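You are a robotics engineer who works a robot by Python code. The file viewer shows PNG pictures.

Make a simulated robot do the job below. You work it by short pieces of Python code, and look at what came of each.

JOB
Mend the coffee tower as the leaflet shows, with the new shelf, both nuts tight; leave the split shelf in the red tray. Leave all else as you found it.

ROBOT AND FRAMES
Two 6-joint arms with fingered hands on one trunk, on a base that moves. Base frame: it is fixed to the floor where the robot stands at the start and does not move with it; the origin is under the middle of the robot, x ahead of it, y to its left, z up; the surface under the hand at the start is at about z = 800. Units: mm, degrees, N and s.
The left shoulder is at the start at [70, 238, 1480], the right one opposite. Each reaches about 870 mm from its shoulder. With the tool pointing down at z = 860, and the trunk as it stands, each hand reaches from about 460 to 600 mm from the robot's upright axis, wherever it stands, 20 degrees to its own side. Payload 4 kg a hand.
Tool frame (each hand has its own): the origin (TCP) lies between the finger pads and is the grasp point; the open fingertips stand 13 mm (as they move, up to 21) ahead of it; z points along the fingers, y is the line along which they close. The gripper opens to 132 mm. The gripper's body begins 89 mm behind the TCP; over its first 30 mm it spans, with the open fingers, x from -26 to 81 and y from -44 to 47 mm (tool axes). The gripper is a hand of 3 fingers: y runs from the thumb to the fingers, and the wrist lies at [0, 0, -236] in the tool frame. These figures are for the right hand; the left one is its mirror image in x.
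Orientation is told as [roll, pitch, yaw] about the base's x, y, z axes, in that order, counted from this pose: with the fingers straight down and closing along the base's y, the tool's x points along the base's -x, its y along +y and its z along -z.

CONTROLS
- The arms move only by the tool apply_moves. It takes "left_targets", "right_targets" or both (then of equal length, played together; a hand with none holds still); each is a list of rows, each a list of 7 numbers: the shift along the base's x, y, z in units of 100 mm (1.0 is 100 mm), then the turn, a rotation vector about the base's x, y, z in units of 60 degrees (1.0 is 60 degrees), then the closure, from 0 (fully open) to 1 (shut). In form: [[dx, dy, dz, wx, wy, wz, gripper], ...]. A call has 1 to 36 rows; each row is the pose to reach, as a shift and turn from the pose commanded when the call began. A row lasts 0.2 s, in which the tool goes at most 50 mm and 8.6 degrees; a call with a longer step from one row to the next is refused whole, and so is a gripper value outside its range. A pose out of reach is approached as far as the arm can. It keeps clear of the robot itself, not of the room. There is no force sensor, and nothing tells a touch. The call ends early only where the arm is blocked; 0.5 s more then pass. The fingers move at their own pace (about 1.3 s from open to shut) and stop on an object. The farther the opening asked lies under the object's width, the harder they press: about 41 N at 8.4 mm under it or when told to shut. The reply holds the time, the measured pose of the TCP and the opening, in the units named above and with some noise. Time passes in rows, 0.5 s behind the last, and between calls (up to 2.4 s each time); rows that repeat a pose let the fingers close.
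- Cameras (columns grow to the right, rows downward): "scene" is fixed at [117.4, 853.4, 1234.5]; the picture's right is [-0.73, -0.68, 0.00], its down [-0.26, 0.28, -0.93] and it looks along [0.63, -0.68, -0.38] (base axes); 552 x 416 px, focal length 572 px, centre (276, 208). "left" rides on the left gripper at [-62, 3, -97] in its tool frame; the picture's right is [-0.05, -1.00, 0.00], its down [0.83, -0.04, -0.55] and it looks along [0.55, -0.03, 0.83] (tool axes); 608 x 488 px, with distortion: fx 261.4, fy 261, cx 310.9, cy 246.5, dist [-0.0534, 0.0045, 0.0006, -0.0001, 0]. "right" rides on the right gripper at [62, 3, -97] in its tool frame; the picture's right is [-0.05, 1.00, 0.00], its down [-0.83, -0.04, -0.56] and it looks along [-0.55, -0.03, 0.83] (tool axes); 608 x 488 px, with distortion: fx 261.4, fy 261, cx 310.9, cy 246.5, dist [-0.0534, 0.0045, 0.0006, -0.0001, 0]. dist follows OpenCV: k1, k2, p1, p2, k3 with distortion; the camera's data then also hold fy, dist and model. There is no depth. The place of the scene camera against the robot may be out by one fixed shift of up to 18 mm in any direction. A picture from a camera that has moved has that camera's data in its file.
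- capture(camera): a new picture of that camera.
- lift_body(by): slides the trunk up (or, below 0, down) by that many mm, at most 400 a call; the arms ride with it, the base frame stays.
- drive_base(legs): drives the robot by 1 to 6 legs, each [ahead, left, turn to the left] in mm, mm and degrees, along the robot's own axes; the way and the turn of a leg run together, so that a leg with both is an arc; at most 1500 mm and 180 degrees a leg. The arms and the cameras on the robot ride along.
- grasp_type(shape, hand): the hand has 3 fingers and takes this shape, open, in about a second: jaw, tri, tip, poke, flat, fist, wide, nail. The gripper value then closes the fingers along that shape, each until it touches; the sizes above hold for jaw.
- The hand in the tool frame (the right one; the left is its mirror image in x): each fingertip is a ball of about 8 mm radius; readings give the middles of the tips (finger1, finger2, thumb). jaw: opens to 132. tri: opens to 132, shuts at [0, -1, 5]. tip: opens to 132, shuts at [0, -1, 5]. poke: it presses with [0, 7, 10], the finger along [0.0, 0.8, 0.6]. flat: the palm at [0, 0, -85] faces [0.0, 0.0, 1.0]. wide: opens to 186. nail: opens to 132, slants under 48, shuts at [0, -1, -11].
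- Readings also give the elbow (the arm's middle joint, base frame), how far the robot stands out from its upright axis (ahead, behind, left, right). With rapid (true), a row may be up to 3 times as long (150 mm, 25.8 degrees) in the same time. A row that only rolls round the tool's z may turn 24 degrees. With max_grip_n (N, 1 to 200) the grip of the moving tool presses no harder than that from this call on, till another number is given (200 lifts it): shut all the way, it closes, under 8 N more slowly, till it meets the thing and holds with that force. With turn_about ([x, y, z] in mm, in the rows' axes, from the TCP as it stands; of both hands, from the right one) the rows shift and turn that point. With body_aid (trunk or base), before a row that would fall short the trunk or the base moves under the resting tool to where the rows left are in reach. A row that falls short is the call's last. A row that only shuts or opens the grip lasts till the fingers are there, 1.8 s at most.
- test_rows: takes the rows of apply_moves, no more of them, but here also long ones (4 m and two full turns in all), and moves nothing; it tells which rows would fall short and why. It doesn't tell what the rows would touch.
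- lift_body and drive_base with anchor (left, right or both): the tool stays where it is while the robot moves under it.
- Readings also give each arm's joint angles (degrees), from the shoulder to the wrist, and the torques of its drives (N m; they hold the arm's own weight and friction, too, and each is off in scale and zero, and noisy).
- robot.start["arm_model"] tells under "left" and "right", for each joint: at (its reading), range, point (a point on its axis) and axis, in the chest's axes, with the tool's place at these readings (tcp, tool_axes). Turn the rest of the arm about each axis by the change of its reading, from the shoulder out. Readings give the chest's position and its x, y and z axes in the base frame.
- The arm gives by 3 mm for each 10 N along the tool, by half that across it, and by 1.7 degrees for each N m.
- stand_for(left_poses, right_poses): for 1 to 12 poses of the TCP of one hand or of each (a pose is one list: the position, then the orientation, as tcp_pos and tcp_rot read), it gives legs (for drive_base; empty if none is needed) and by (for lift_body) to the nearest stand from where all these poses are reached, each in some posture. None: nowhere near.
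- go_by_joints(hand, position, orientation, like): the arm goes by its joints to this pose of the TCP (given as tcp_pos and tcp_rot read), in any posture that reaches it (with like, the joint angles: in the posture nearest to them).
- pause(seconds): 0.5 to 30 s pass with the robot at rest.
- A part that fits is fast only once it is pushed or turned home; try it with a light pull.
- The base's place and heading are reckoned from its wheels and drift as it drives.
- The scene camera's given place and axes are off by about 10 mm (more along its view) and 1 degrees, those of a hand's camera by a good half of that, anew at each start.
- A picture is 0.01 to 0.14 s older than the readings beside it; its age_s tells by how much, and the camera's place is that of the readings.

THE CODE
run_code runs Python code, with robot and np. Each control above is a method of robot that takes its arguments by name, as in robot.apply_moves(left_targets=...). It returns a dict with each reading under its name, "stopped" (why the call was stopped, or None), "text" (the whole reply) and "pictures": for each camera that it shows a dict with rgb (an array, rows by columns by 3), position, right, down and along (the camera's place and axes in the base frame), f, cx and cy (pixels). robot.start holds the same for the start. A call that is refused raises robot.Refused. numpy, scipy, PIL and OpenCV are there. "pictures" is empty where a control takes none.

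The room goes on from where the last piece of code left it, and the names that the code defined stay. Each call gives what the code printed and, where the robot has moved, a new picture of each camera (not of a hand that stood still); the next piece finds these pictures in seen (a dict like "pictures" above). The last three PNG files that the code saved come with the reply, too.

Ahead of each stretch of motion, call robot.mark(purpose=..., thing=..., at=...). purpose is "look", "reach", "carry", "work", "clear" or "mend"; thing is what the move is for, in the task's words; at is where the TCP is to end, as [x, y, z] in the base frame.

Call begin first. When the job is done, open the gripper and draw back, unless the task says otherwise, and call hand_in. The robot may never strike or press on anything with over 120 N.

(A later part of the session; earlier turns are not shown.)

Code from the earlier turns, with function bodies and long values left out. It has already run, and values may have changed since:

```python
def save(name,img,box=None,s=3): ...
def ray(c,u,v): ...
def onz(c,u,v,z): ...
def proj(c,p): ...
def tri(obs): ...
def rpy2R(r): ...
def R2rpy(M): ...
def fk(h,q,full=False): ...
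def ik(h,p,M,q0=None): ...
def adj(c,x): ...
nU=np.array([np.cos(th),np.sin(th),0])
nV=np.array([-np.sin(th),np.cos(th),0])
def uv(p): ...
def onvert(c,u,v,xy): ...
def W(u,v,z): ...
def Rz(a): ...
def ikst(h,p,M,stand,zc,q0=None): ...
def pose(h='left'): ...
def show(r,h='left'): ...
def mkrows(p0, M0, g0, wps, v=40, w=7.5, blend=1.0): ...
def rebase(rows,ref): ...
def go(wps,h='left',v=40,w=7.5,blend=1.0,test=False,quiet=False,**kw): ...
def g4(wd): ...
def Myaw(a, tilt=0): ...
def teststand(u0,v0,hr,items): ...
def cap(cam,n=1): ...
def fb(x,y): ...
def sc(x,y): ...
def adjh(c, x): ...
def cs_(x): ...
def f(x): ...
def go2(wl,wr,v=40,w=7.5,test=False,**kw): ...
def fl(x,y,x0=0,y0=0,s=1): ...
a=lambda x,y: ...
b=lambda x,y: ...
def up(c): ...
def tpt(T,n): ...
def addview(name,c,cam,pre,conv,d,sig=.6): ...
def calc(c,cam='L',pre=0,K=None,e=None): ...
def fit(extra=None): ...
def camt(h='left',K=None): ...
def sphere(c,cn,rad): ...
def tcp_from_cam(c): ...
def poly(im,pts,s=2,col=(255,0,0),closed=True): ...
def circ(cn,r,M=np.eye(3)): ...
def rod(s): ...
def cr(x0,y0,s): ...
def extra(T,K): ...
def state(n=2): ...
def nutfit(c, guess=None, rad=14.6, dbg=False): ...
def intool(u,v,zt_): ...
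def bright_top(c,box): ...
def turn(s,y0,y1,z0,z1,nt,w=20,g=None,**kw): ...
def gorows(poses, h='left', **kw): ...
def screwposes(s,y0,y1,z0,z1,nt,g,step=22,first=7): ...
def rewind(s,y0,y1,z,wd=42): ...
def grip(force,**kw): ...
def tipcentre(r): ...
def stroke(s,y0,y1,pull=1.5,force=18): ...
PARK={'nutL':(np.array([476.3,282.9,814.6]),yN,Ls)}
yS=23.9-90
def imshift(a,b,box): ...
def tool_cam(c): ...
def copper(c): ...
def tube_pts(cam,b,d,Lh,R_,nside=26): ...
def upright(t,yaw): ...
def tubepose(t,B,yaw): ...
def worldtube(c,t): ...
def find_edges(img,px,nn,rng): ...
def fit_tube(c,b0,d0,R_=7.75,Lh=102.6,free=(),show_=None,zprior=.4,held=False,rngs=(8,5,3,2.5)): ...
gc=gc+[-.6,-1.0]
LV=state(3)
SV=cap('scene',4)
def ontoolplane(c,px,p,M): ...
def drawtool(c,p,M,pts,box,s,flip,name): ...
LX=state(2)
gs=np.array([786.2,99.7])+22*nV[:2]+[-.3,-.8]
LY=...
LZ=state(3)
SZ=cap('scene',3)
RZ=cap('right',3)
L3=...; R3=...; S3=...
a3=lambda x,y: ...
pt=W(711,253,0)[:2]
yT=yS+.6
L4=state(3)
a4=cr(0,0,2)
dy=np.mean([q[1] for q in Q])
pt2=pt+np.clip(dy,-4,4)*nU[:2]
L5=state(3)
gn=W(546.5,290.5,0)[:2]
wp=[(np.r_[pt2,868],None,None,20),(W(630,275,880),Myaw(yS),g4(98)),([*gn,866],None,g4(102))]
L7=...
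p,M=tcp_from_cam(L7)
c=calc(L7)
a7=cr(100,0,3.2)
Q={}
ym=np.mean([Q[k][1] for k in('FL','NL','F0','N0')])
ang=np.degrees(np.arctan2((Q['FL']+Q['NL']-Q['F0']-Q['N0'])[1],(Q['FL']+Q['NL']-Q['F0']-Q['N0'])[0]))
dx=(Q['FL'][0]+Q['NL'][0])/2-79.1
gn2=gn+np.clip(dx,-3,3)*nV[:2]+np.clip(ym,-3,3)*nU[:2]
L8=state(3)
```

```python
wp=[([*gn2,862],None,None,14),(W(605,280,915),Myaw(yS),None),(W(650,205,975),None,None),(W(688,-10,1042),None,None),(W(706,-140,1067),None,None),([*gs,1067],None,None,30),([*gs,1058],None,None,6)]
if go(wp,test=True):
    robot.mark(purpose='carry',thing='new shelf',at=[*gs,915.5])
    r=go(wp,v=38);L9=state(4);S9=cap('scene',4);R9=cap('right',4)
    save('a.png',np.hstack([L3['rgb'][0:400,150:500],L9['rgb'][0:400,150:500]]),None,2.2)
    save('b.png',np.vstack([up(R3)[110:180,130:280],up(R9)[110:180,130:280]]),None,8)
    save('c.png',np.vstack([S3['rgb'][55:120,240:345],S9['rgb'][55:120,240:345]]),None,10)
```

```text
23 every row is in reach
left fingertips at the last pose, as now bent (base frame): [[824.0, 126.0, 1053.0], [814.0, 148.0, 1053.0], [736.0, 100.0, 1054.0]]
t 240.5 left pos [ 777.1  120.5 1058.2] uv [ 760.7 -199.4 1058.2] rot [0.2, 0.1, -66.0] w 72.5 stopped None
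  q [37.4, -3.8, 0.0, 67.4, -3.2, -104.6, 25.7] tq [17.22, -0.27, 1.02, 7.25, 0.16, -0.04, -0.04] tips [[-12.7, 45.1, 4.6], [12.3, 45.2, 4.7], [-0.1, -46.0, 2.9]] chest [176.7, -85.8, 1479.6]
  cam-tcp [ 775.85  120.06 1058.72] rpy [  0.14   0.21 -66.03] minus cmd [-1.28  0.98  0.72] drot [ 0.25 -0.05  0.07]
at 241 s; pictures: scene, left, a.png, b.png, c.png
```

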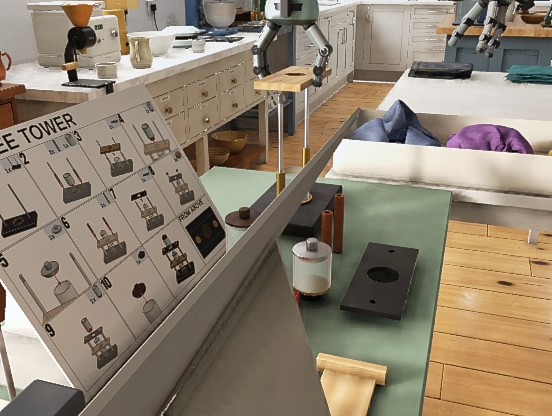

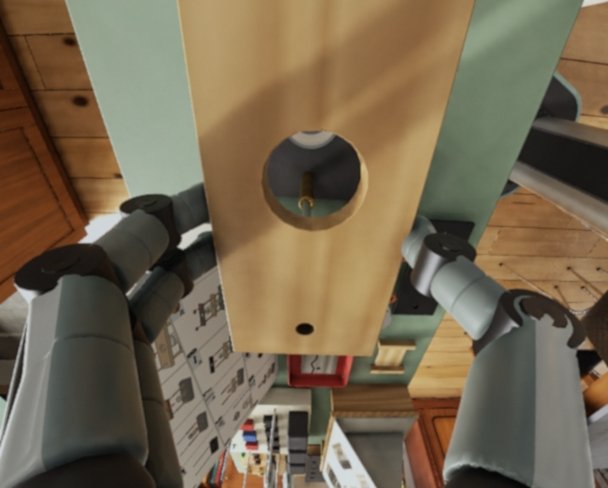

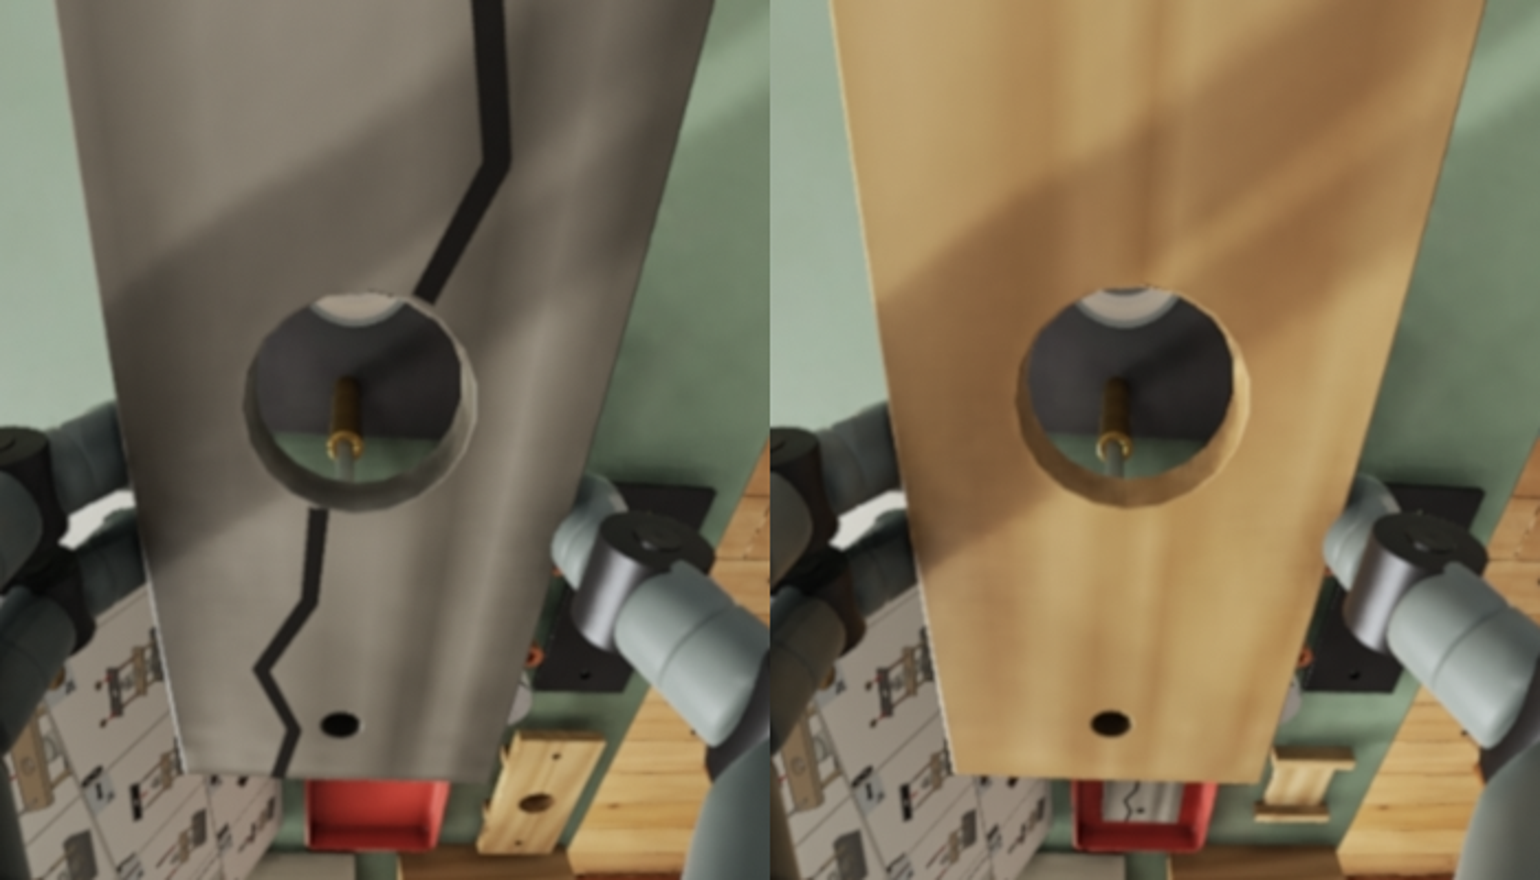

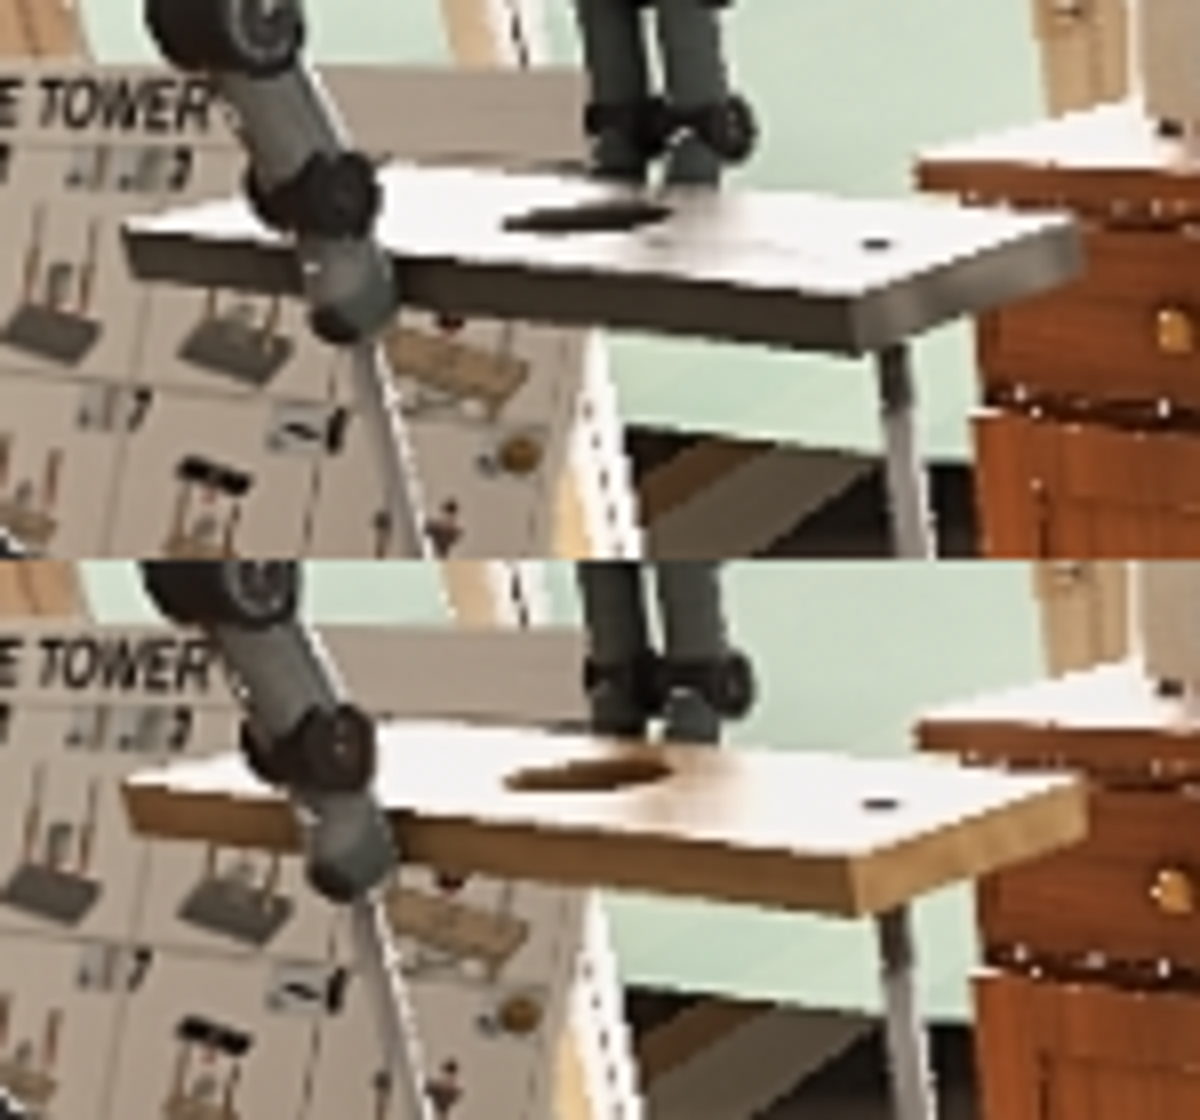

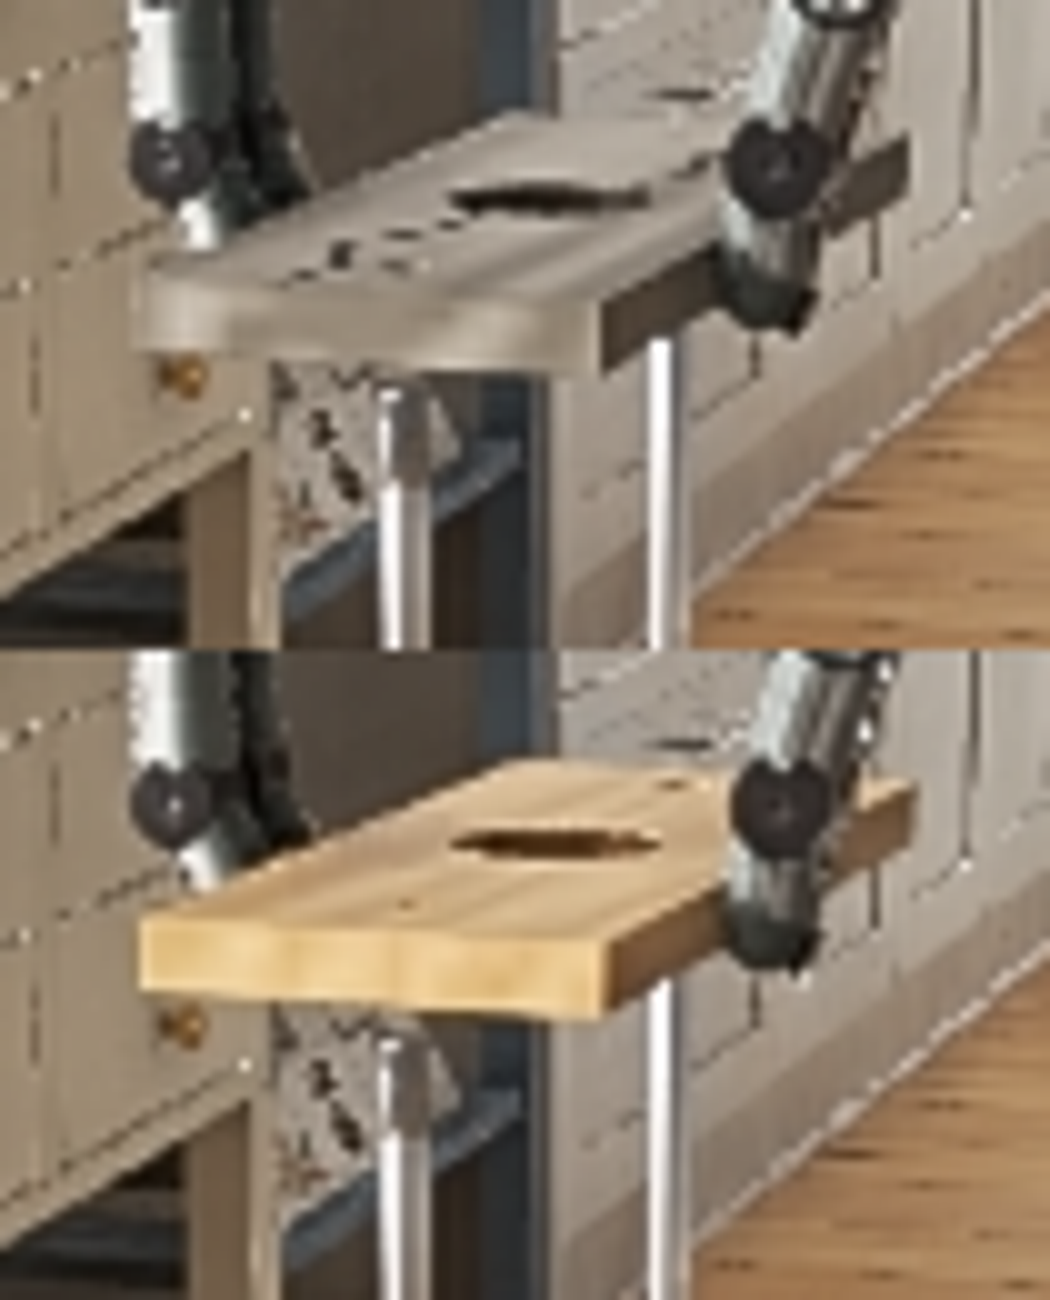

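```python
gs2=gs+.9*nV[:2]+.5*nU[:2]
r=go([([*gs2,1056],None,None,2),([*gs2,1045],None,None,2.5)],blend=.5);M1=state(3);S10=cap('scene',3)
print(imshift(L9,M1,(250,120,380,160)),imshift(L9,M1,(225,315,380,350)))
save('a.png',np.hstack([L9['rgb'][0:400,150:500],M1['rgb'][0:400,150:500]]),None,2.2)
save('c.png',S10['rgb'],(240,55,345,130),10)
```

```text
t 242.4 left pos [ 777.3  121.2 1045. ] uv [ 761.2 -198.8 1045. ] rot [0.2, 0.1, -66.0] w 72.5 stopped None
  q [37.0, -3.5, 0.0, 65.9, -3.0, -102.7, 25.6] tq [16.98, -0.8, 0.86, 7.16, 0.07, -0.08, 0.01] tips [[-12.7, 45.1, 4.6], [12.3, 45.2, 4.7], [-0.1, -46.0, 2.9]] chest [176.8, -85.8, 1479.6]
  cam-tcp [ 776.55  121.71 1045.52] rpy [  0.2    0.21 -66.05] minus cmd [-0.67  1.61  0.52] drot [ 0.28 -0.1   0.05]
[0.4000000059604645, 0.6000000238418579] [-0.009999999776482582, 0.10000000149011612]
at 242 s; pictures: scene, left, a.png, c.png
```

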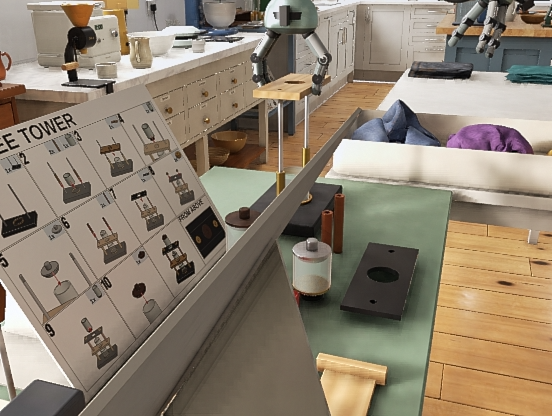

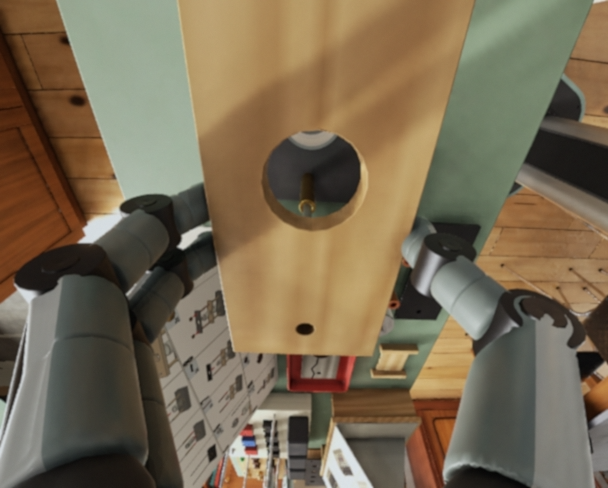

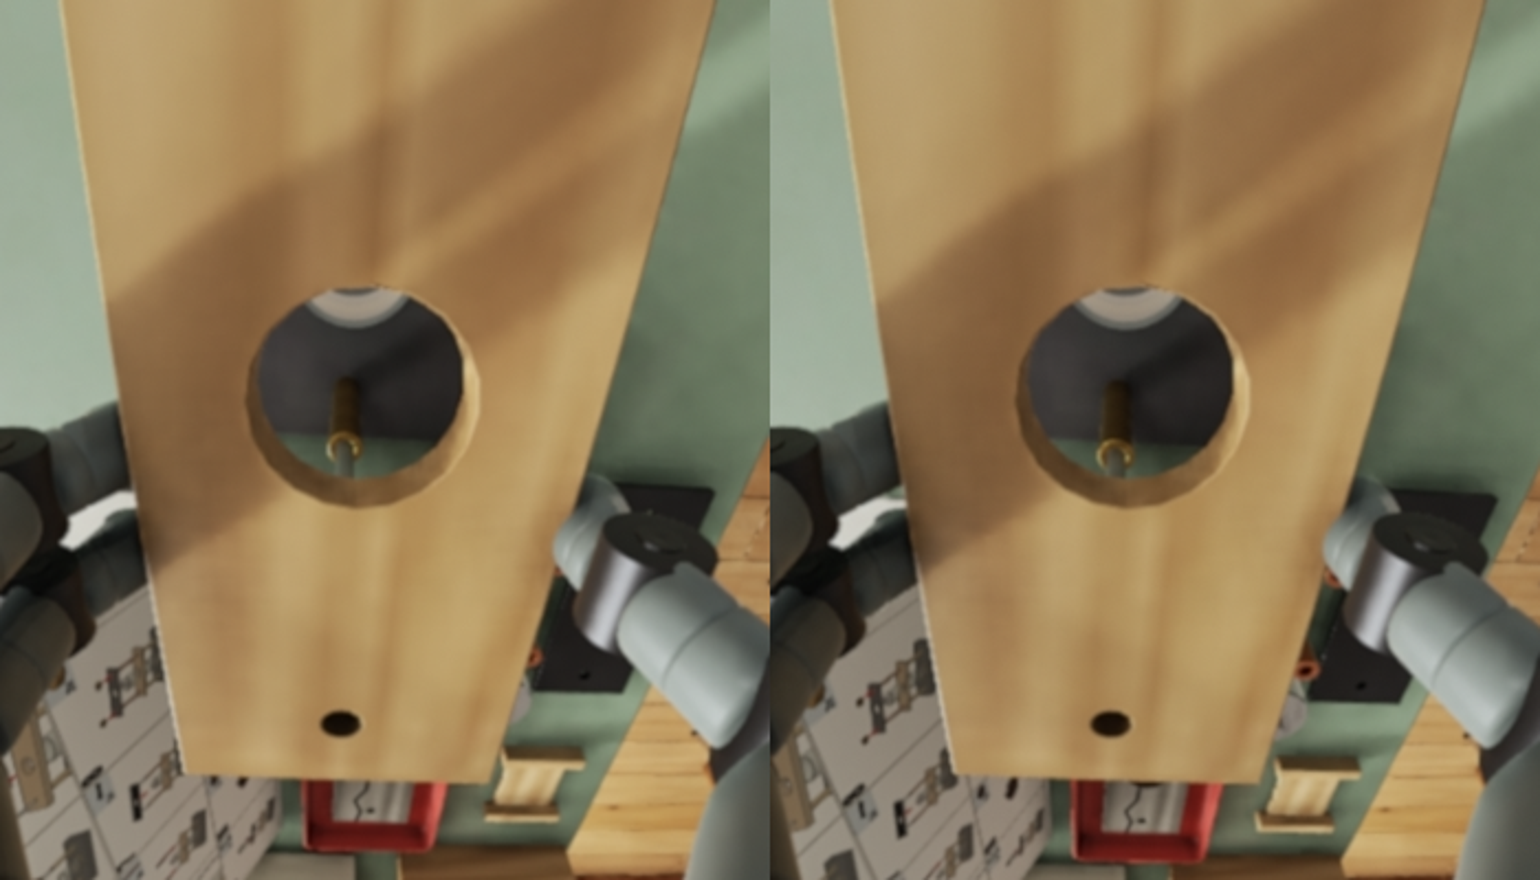

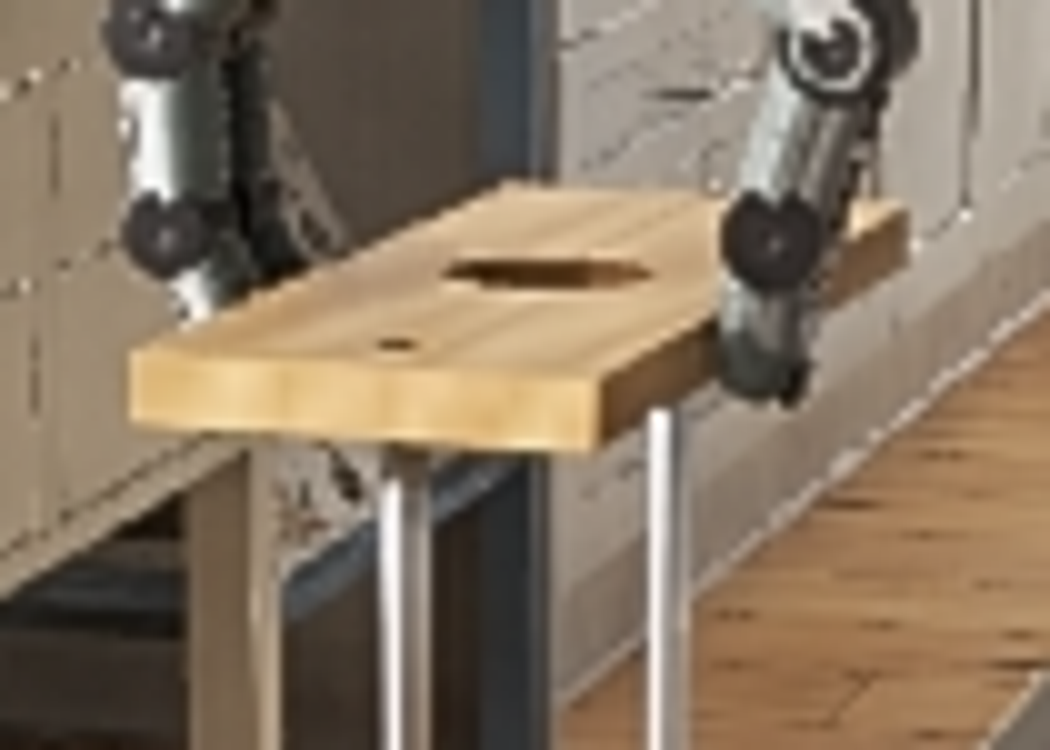

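```python
gs3=gs+.4*nV[:2]
r=go([([*gs3,1020],None,None,8),([*gs3,965],None,None,16)]);M2=state(2)
if r['left_joint torques'][3]>5.8:
    r=go([([*gs3,924],None,None,14),([*gs3,913.5],None,None,4)]);M3=state(3);S11=cap('scene',3);R11=cap('right',3)
    save('a.png',np.hstack([LZ['rgb'][0:400,150:500],M3['rgb'][0:400,150:500]]),None,2.2)
    save('c.png',np.hstack([SZ['rgb'][70:200,235:345],S11['rgb'][70:200,235:345]]),None,7)
    save('b.png',np.hstack([up(RZ)[130:270,150:290],up(R11)[130:270,150:290]]),None,5.5)
```

```text
t 244.5 left pos [778.4 120.1 965. ] uv [ 761.7 -200.2  965. ] rot [0.1, 0.1, -66.1] w 72.4 stopped None
  q [37.2, -3.1, 0.0, 51.0, -2.6, -88.0, 26.2] tq [17.14, -0.38, 0.83, 7.66, 0.22, 0.05, -0.01] tips [[-12.7, 45.1, 4.6], [12.3, 45.2, 4.7], [-0.1, -46.0, 2.9]] chest [176.7, -85.8, 1479.6]
  cam-tcp [778.21 120.87 965.15] rpy [  0.15   0.15 -66.03] minus cmd [1.24 1.43 0.15] drot [ 0.2  -0.08  0.07]
t 246.4 left pos [778.8 121.5 913.3] uv [ 762.7 -199.1  913.3] rot [0.2, 0.0, -66.1] w 72.4 stopped None
  q [41.5, -2.8, 0.0, 34.0, -2.3, -75.2, 26.7] tq [16.75, -0.32, 0.98, 5.72, 0.32, 0.35, 0.0] tips [[-12.7, 45.1, 4.6], [12.3, 45.2, 4.7], [-0.1, -46.0, 2.9]] chest [174.6, -87.7, 1479.8]
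  cam-tcp [778.26 119.56 914.67] rpy [  0.28   0.08 -66.04] minus cmd [1.29 0.11 1.17] drot [ 0.19 -0.22  0.06]
at 246 s; pictures: scene, left, a.png, c.png, b.png
```

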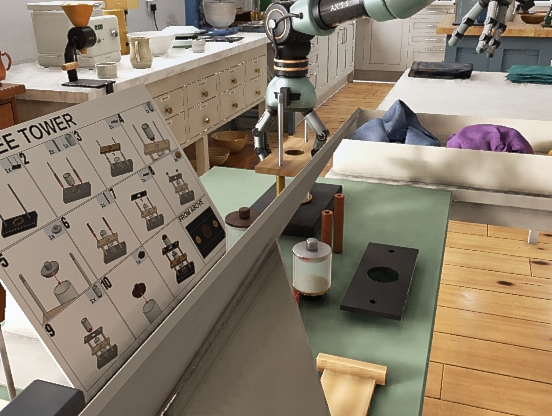

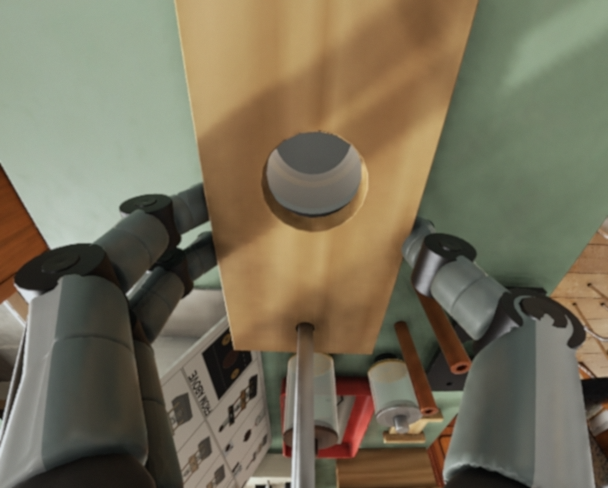

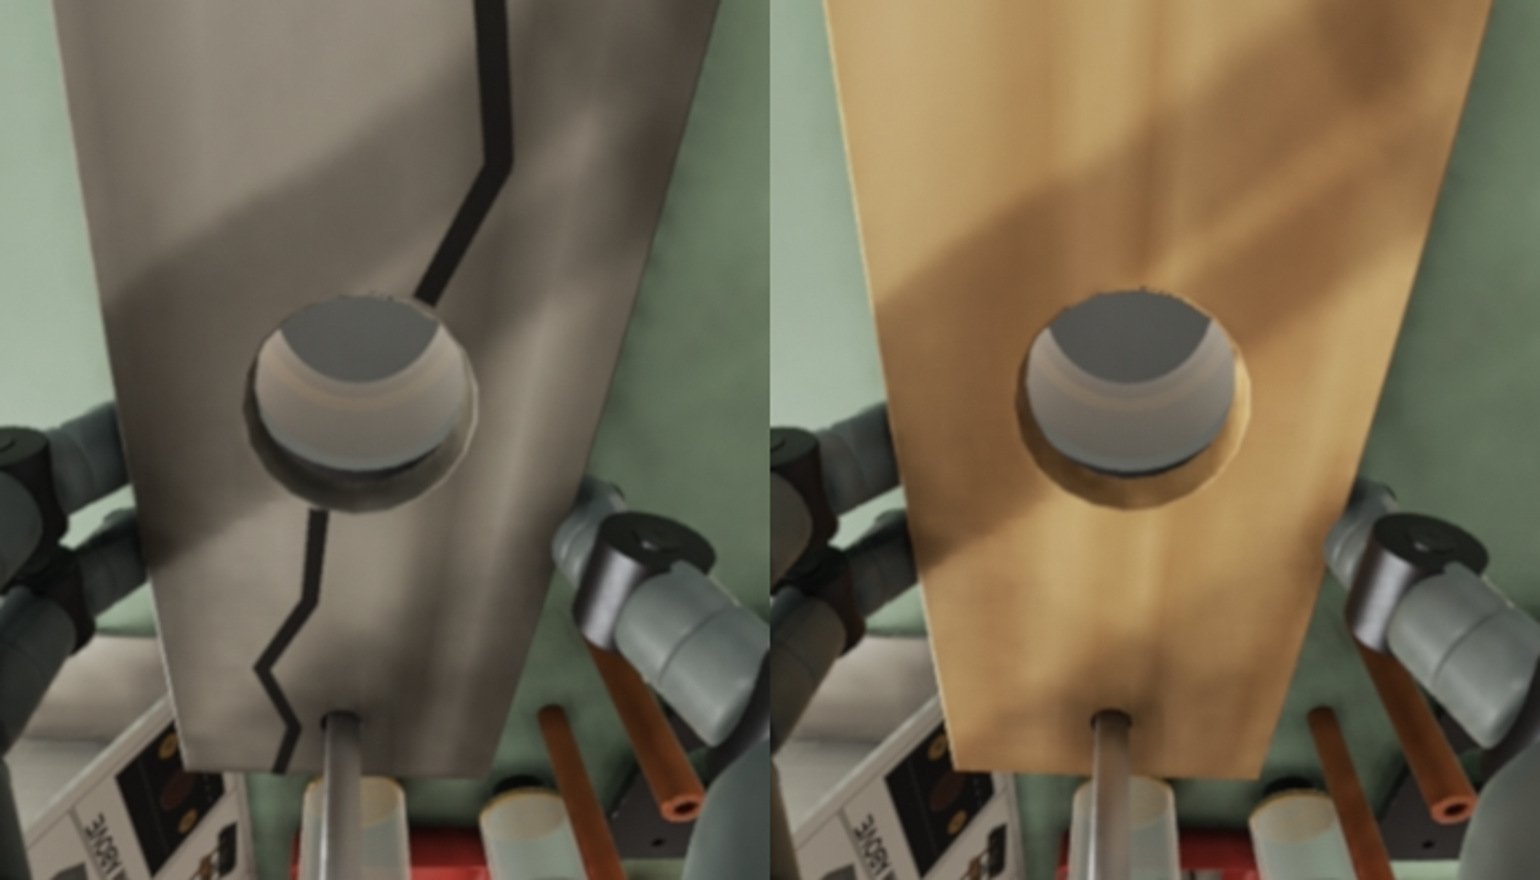

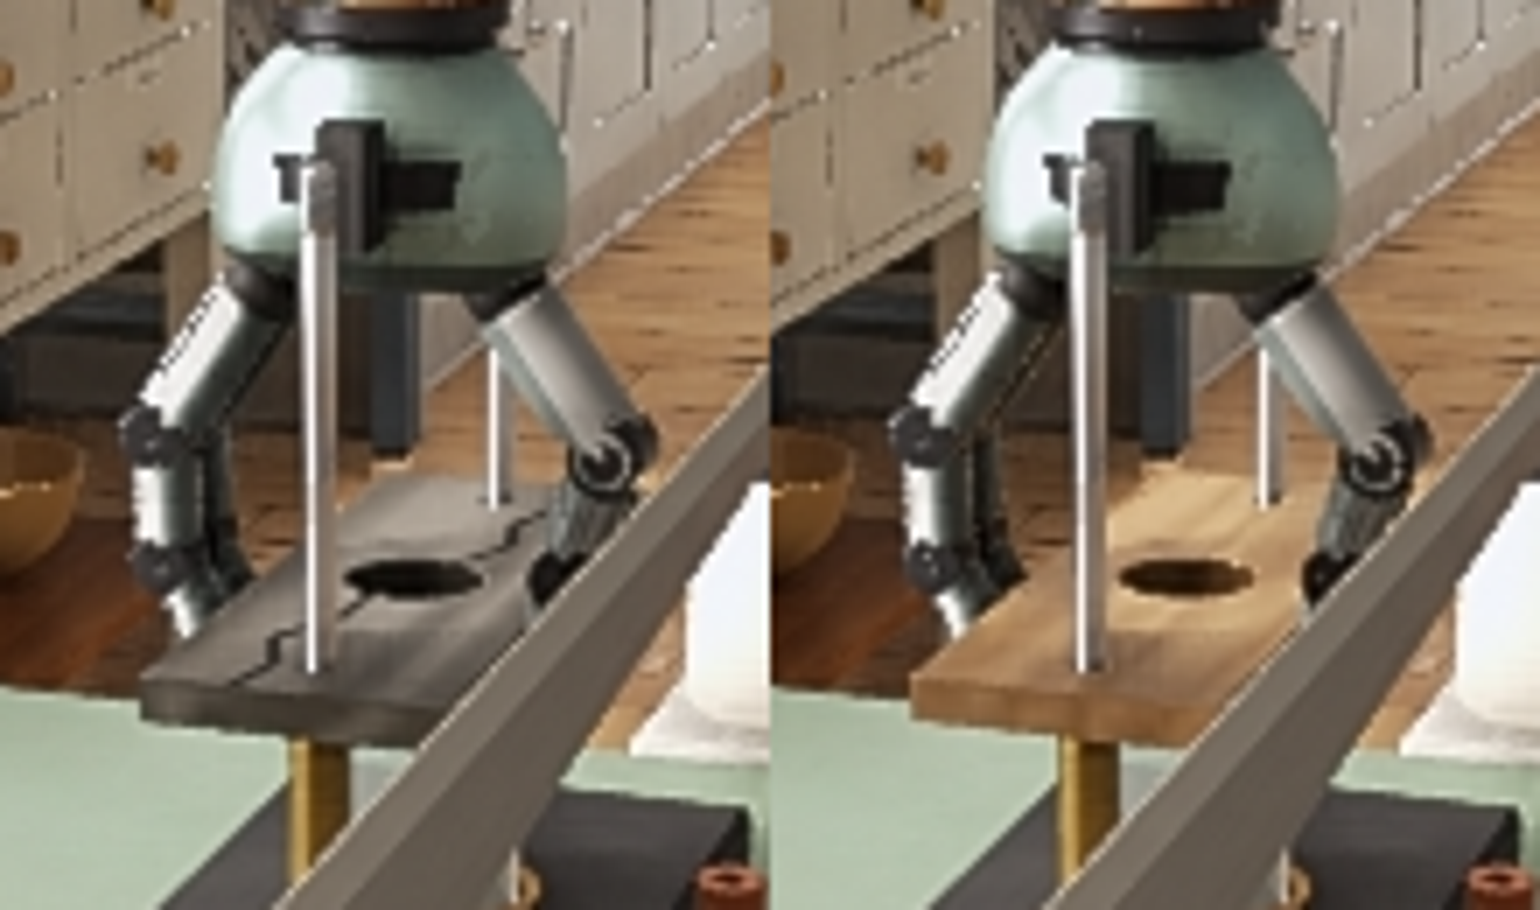

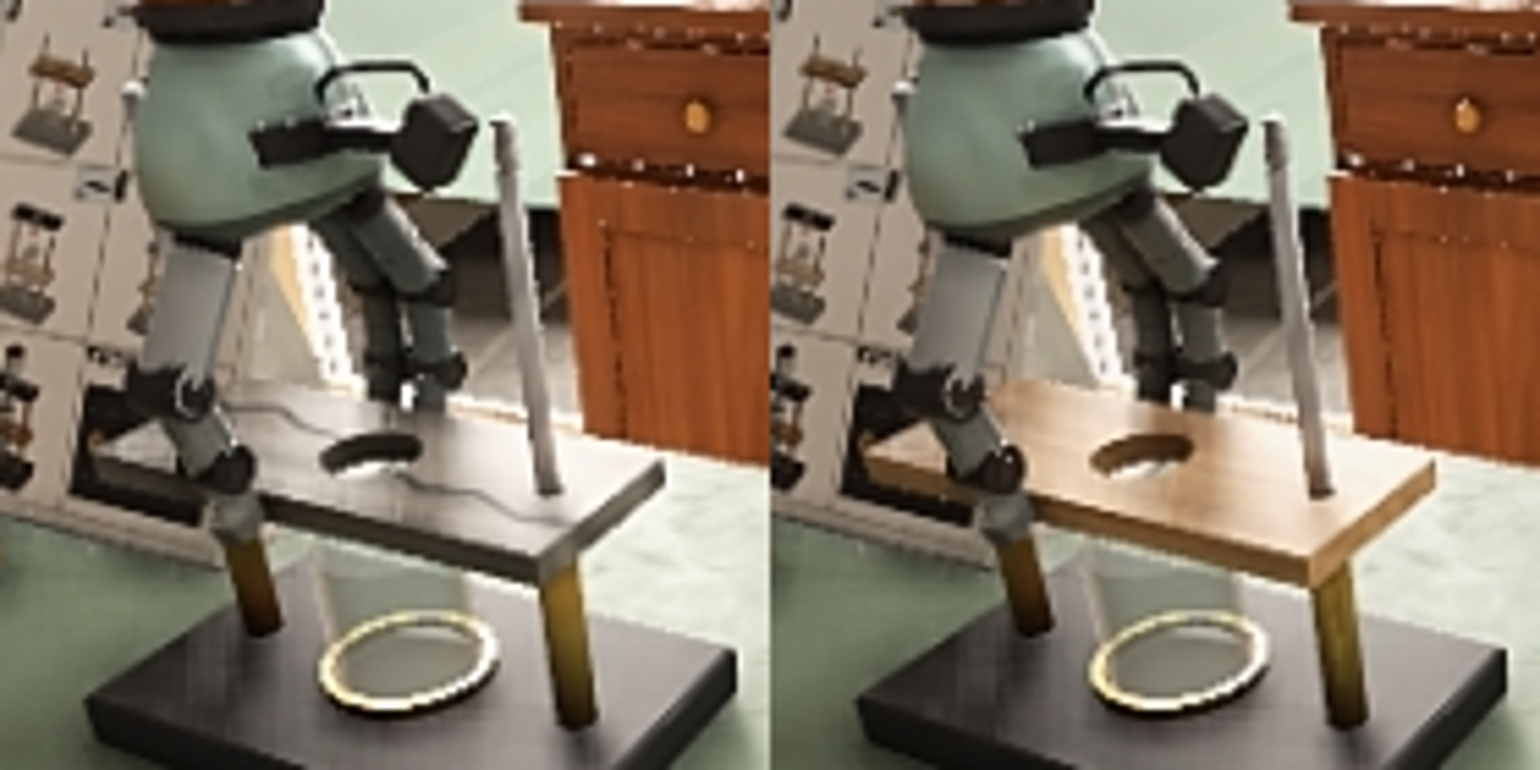

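```python
robot.mark(purpose='clear',thing='new shelf',at=[*gs3,978])
r=gorows([(np.r_[gs3,914.5],Myaw(yS),g4(82)),(np.r_[gs3,914.8],Myaw(yS),g4(96))])
r=go([([*gs3,978],None,None,20)],quiet=True);M4=state(3)
p,M=tcp_from_cam(M4)
pcu=PARK['cup'][0]
wp=[(W(672,-200,992),None,g4(80)),(W(640,-80,985),None,g4(70)),([*pcu[:2],950],None,g4(68)),([*pcu[:2],863.3],None,None,20)]
if go(wp,test=True):
    robot.mark(purpose='reach',thing='grounds cup with its lid',at=[*pcu[:2],863.3])
    r=go(wp,v=38);M5=state(3)
    print(imshift(LX,M5,(260,200,360,310)))
    save('a.png',np.hstack([LX['rgb'][100:400,180:440],M5['rgb'][100:400,180:440]]),None,3)
    save('b.png',np.hstack([LY['rgb'][60:320,210:410],M4['rgb'][60:320,210:410]]),None,3.5)
```

```text
cam-tcp [777.53 121.26 977.47] rpy [  0.17   0.17 -65.93] minus cmd [ 0.56  1.82 -0.53] drot [ 0.22 -0.09  0.17]
16 every row is in reach
left fingertips at the last pose, as now bent (base frame): [[619.0, 328.0, 858.0], [609.0, 350.0, 858.0], [511.0, 293.0, 859.0]]
t 253.5 left pos [563.  316.1 863.9] uv [642.3  65.4 863.9] rot [0.2, 0.0, -66.1] w 67.4 stopped None
  q [-3.3, 24.6, 0.0, 81.6, 25.0, -78.7, 20.6] tq [8.32, 6.43, 0.81, 5.54, 0.03, -0.07, 0.01] tips [[-11.9, 42.1, 5.1], [12.3, 41.9, 5.0], [-0.1, -43.1, 3.6]] chest [173.3, -85.1, 1478.8]
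  cam-tcp [561.83 317.46 863.14] rpy [  0.13   0.13 -66.08] minus cmd [-0.27  1.23 -0.16] drot [ 0.17 -0.06  0.02]
[-3.7100000381469727, -1.4500000476837158]
at 254 s; pictures: scene, left, a.png, b.png
```

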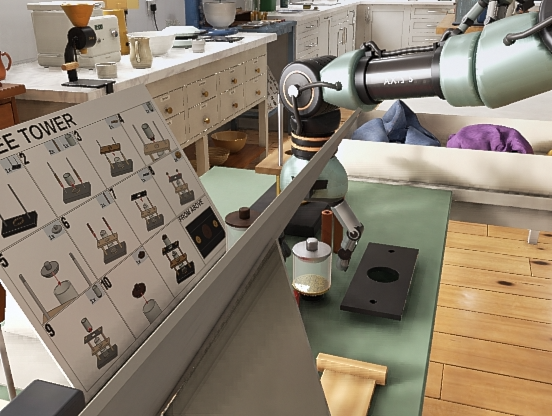

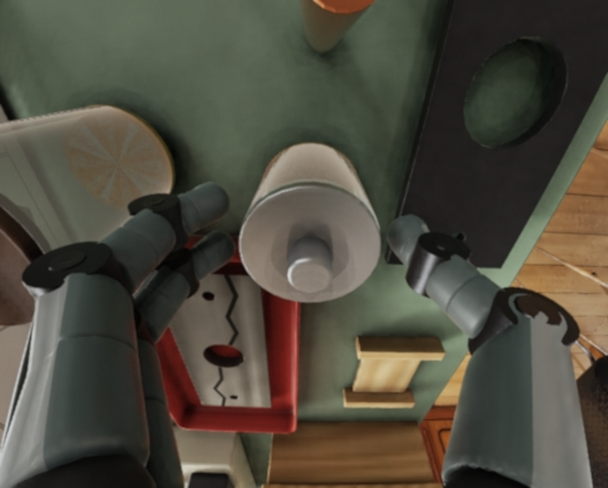

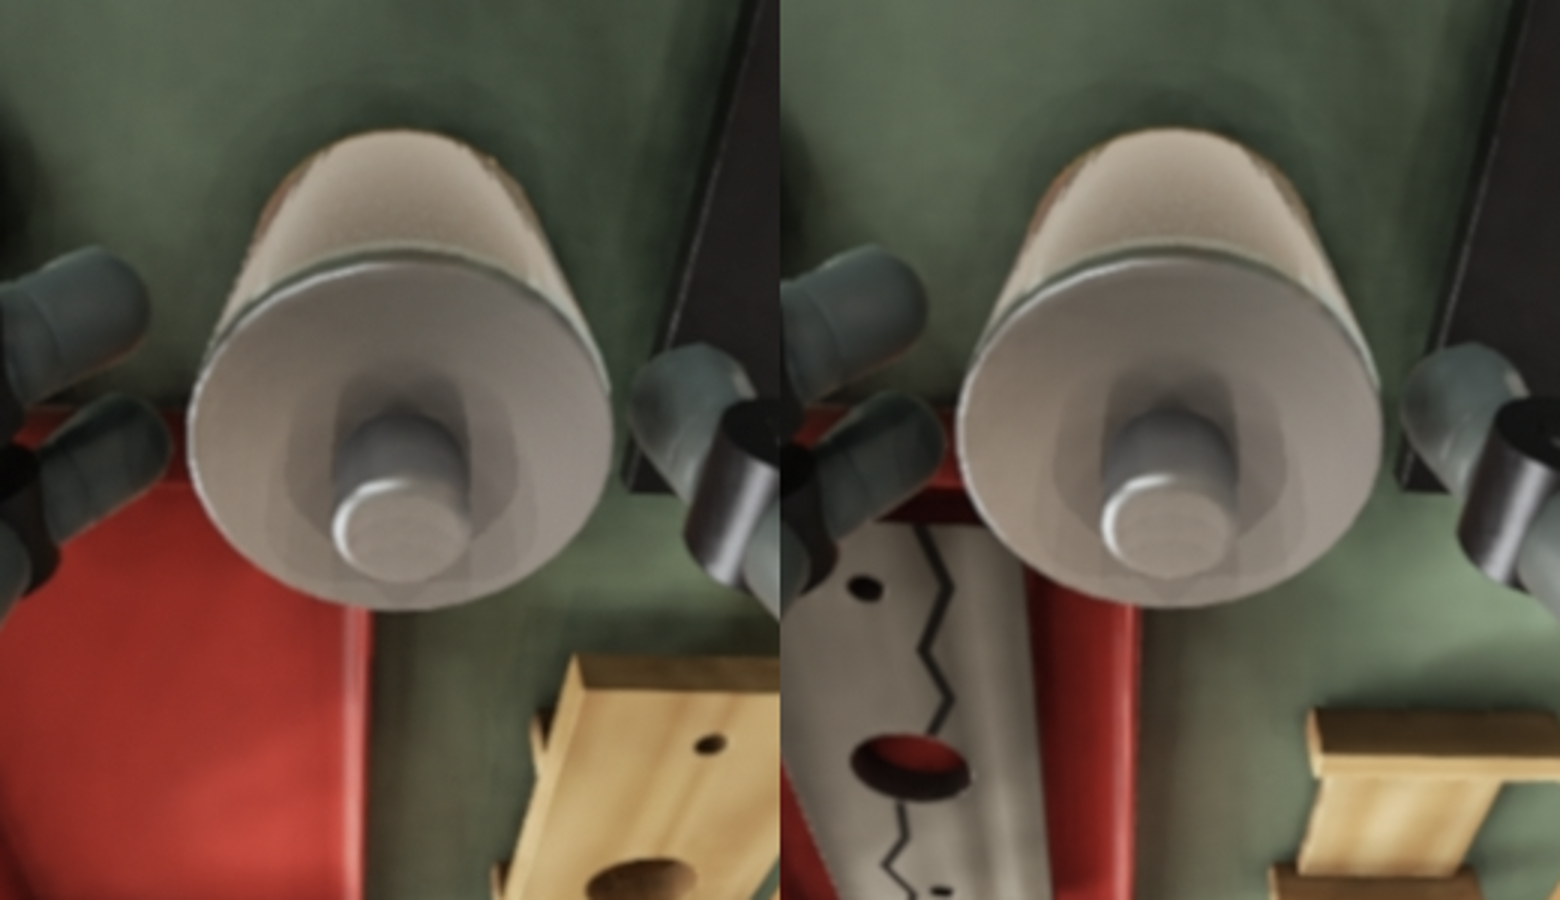

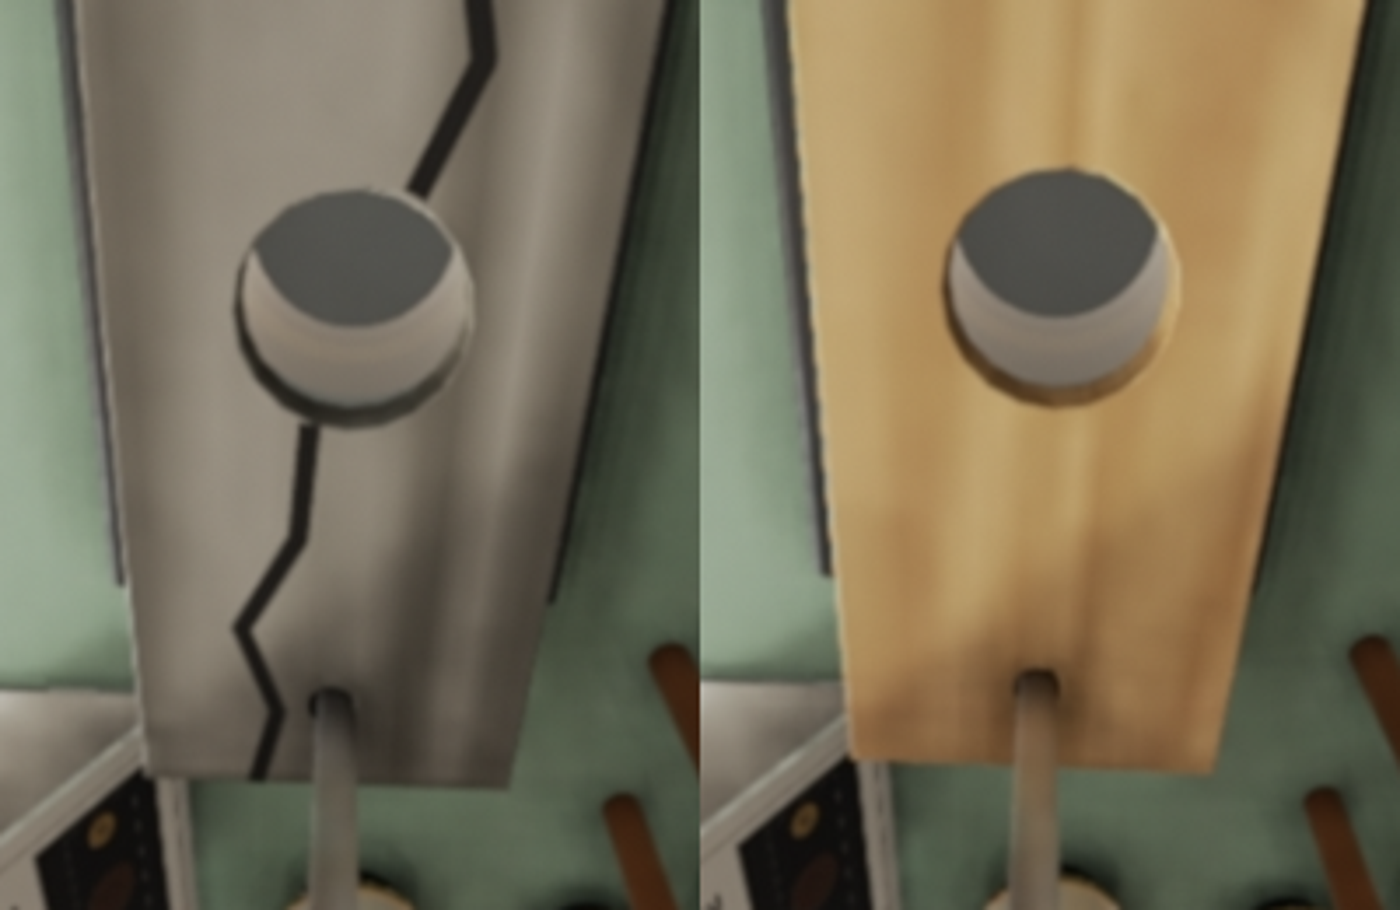

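```python
hq=[onz(calc(M4),*cr(210,60,3.5)(x-700,y),916) for x,y in[(942,288),(1182,285),(1063,167),(1058,408)]];hole=np.mean(hq,0)[:2];print(hole,np.linalg.norm(hq[0]-hq[1]))
r=go([(None,None,g4(60)),(None,None,1.0)],max_grip_n=14,blend=.5);M6=state(2);cc,_=tipcentre(r);print(cc)
gc2=hole-(Myaw(yS)@[cc[0],cc[1],0])[:2]-[1.0,1.2];print(gc2,gc)
wp=[([*pcu[:2],900],None,None,18),([*pcu[:2],975],None,None),(W(638,-100,998),None,None),(W(672,-212,1000),None,None),([*gc2,997],None,None,28),([*gc2,986],None,None,6)]
if go(wp,test=True):
    robot.mark(purpose='carry',thing='grounds cup with its lid',at=[*gc2,964])
    r=go(wp,v=35);M7=state(3);S12=cap('scene',4);R12=cap('right',4);print(tipcentre(r))
    save('a.png',np.hstack([LV['rgb'][0:400,180:440],M7['rgb'][0:400,180:440]]),None,3)
    save('c.png',np.hstack([SV['rgb'][95:175,265:330],S12['rgb'][95:175,265:330]]),None,11)
    save('b.png',up(R12),(170,150,260,230),12)
```

```text
[787.  99.] 38.635694620862175
t 255.3 left pos [562.8 316.1 863.8] uv [642.2  65.5 863.8] rot [0.2, 0.0, -66.1] w 46.5 stopped None
  q [-3.3, 24.6, 0.0, 81.5, 25.0, -78.7, 20.6] tq [8.59, 6.84, 0.88, 6.2, 0.08, 0.05, -0.04] tips [[-12.1, 32.1, 4.7], [11.7, 31.3, 5.3], [0.2, -31.3, 3.5]] chest [173.3, -85.1, 1478.8]
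  cam-tcp [561.69 317.45 862.95] rpy [  0.11   0.14 -66.08] minus cmd [-0.41  1.23 -0.35] drot [ 0.17 -0.04  0.02]
[-1.2  1.3]
[784.3  98.4] [787.9  99.7]
18 every row is in reach
left fingertips at the last pose, as now bent (base frame): [[819.0, 100.0, 981.0], [809.0, 122.0, 981.0], [757.0, 86.0, 982.0]]
t 259.7 left pos [786.3  97.4 985.9] uv [ 759.9 -224.2  985.9] rot [0.1, 0.0, -66.0] w 46.4 stopped None
  q [39.0, -5.5, 0.0, 51.5, -4.4, -90.4, 27.6] tq [17.52, -1.61, 0.87, 7.53, 0.02, 0.03, -0.02] tips [[-12.1, 32.1, 4.7], [11.7, 31.3, 5.3], [0.2, -31.3, 3.5]] chest [177.7, -85.0, 1480.4]
  cam-tcp [786.09  98.06 986.27] rpy [  0.07   0.07 -65.98] minus cmd [ 1.82 -0.3   0.27] drot [ 0.09 -0.04  0.12]
(array([-1.2,  1.3]), np.float64(32.64835490882947))
at 260 s; pictures: scene, left, a.png, c.png, b.png
```

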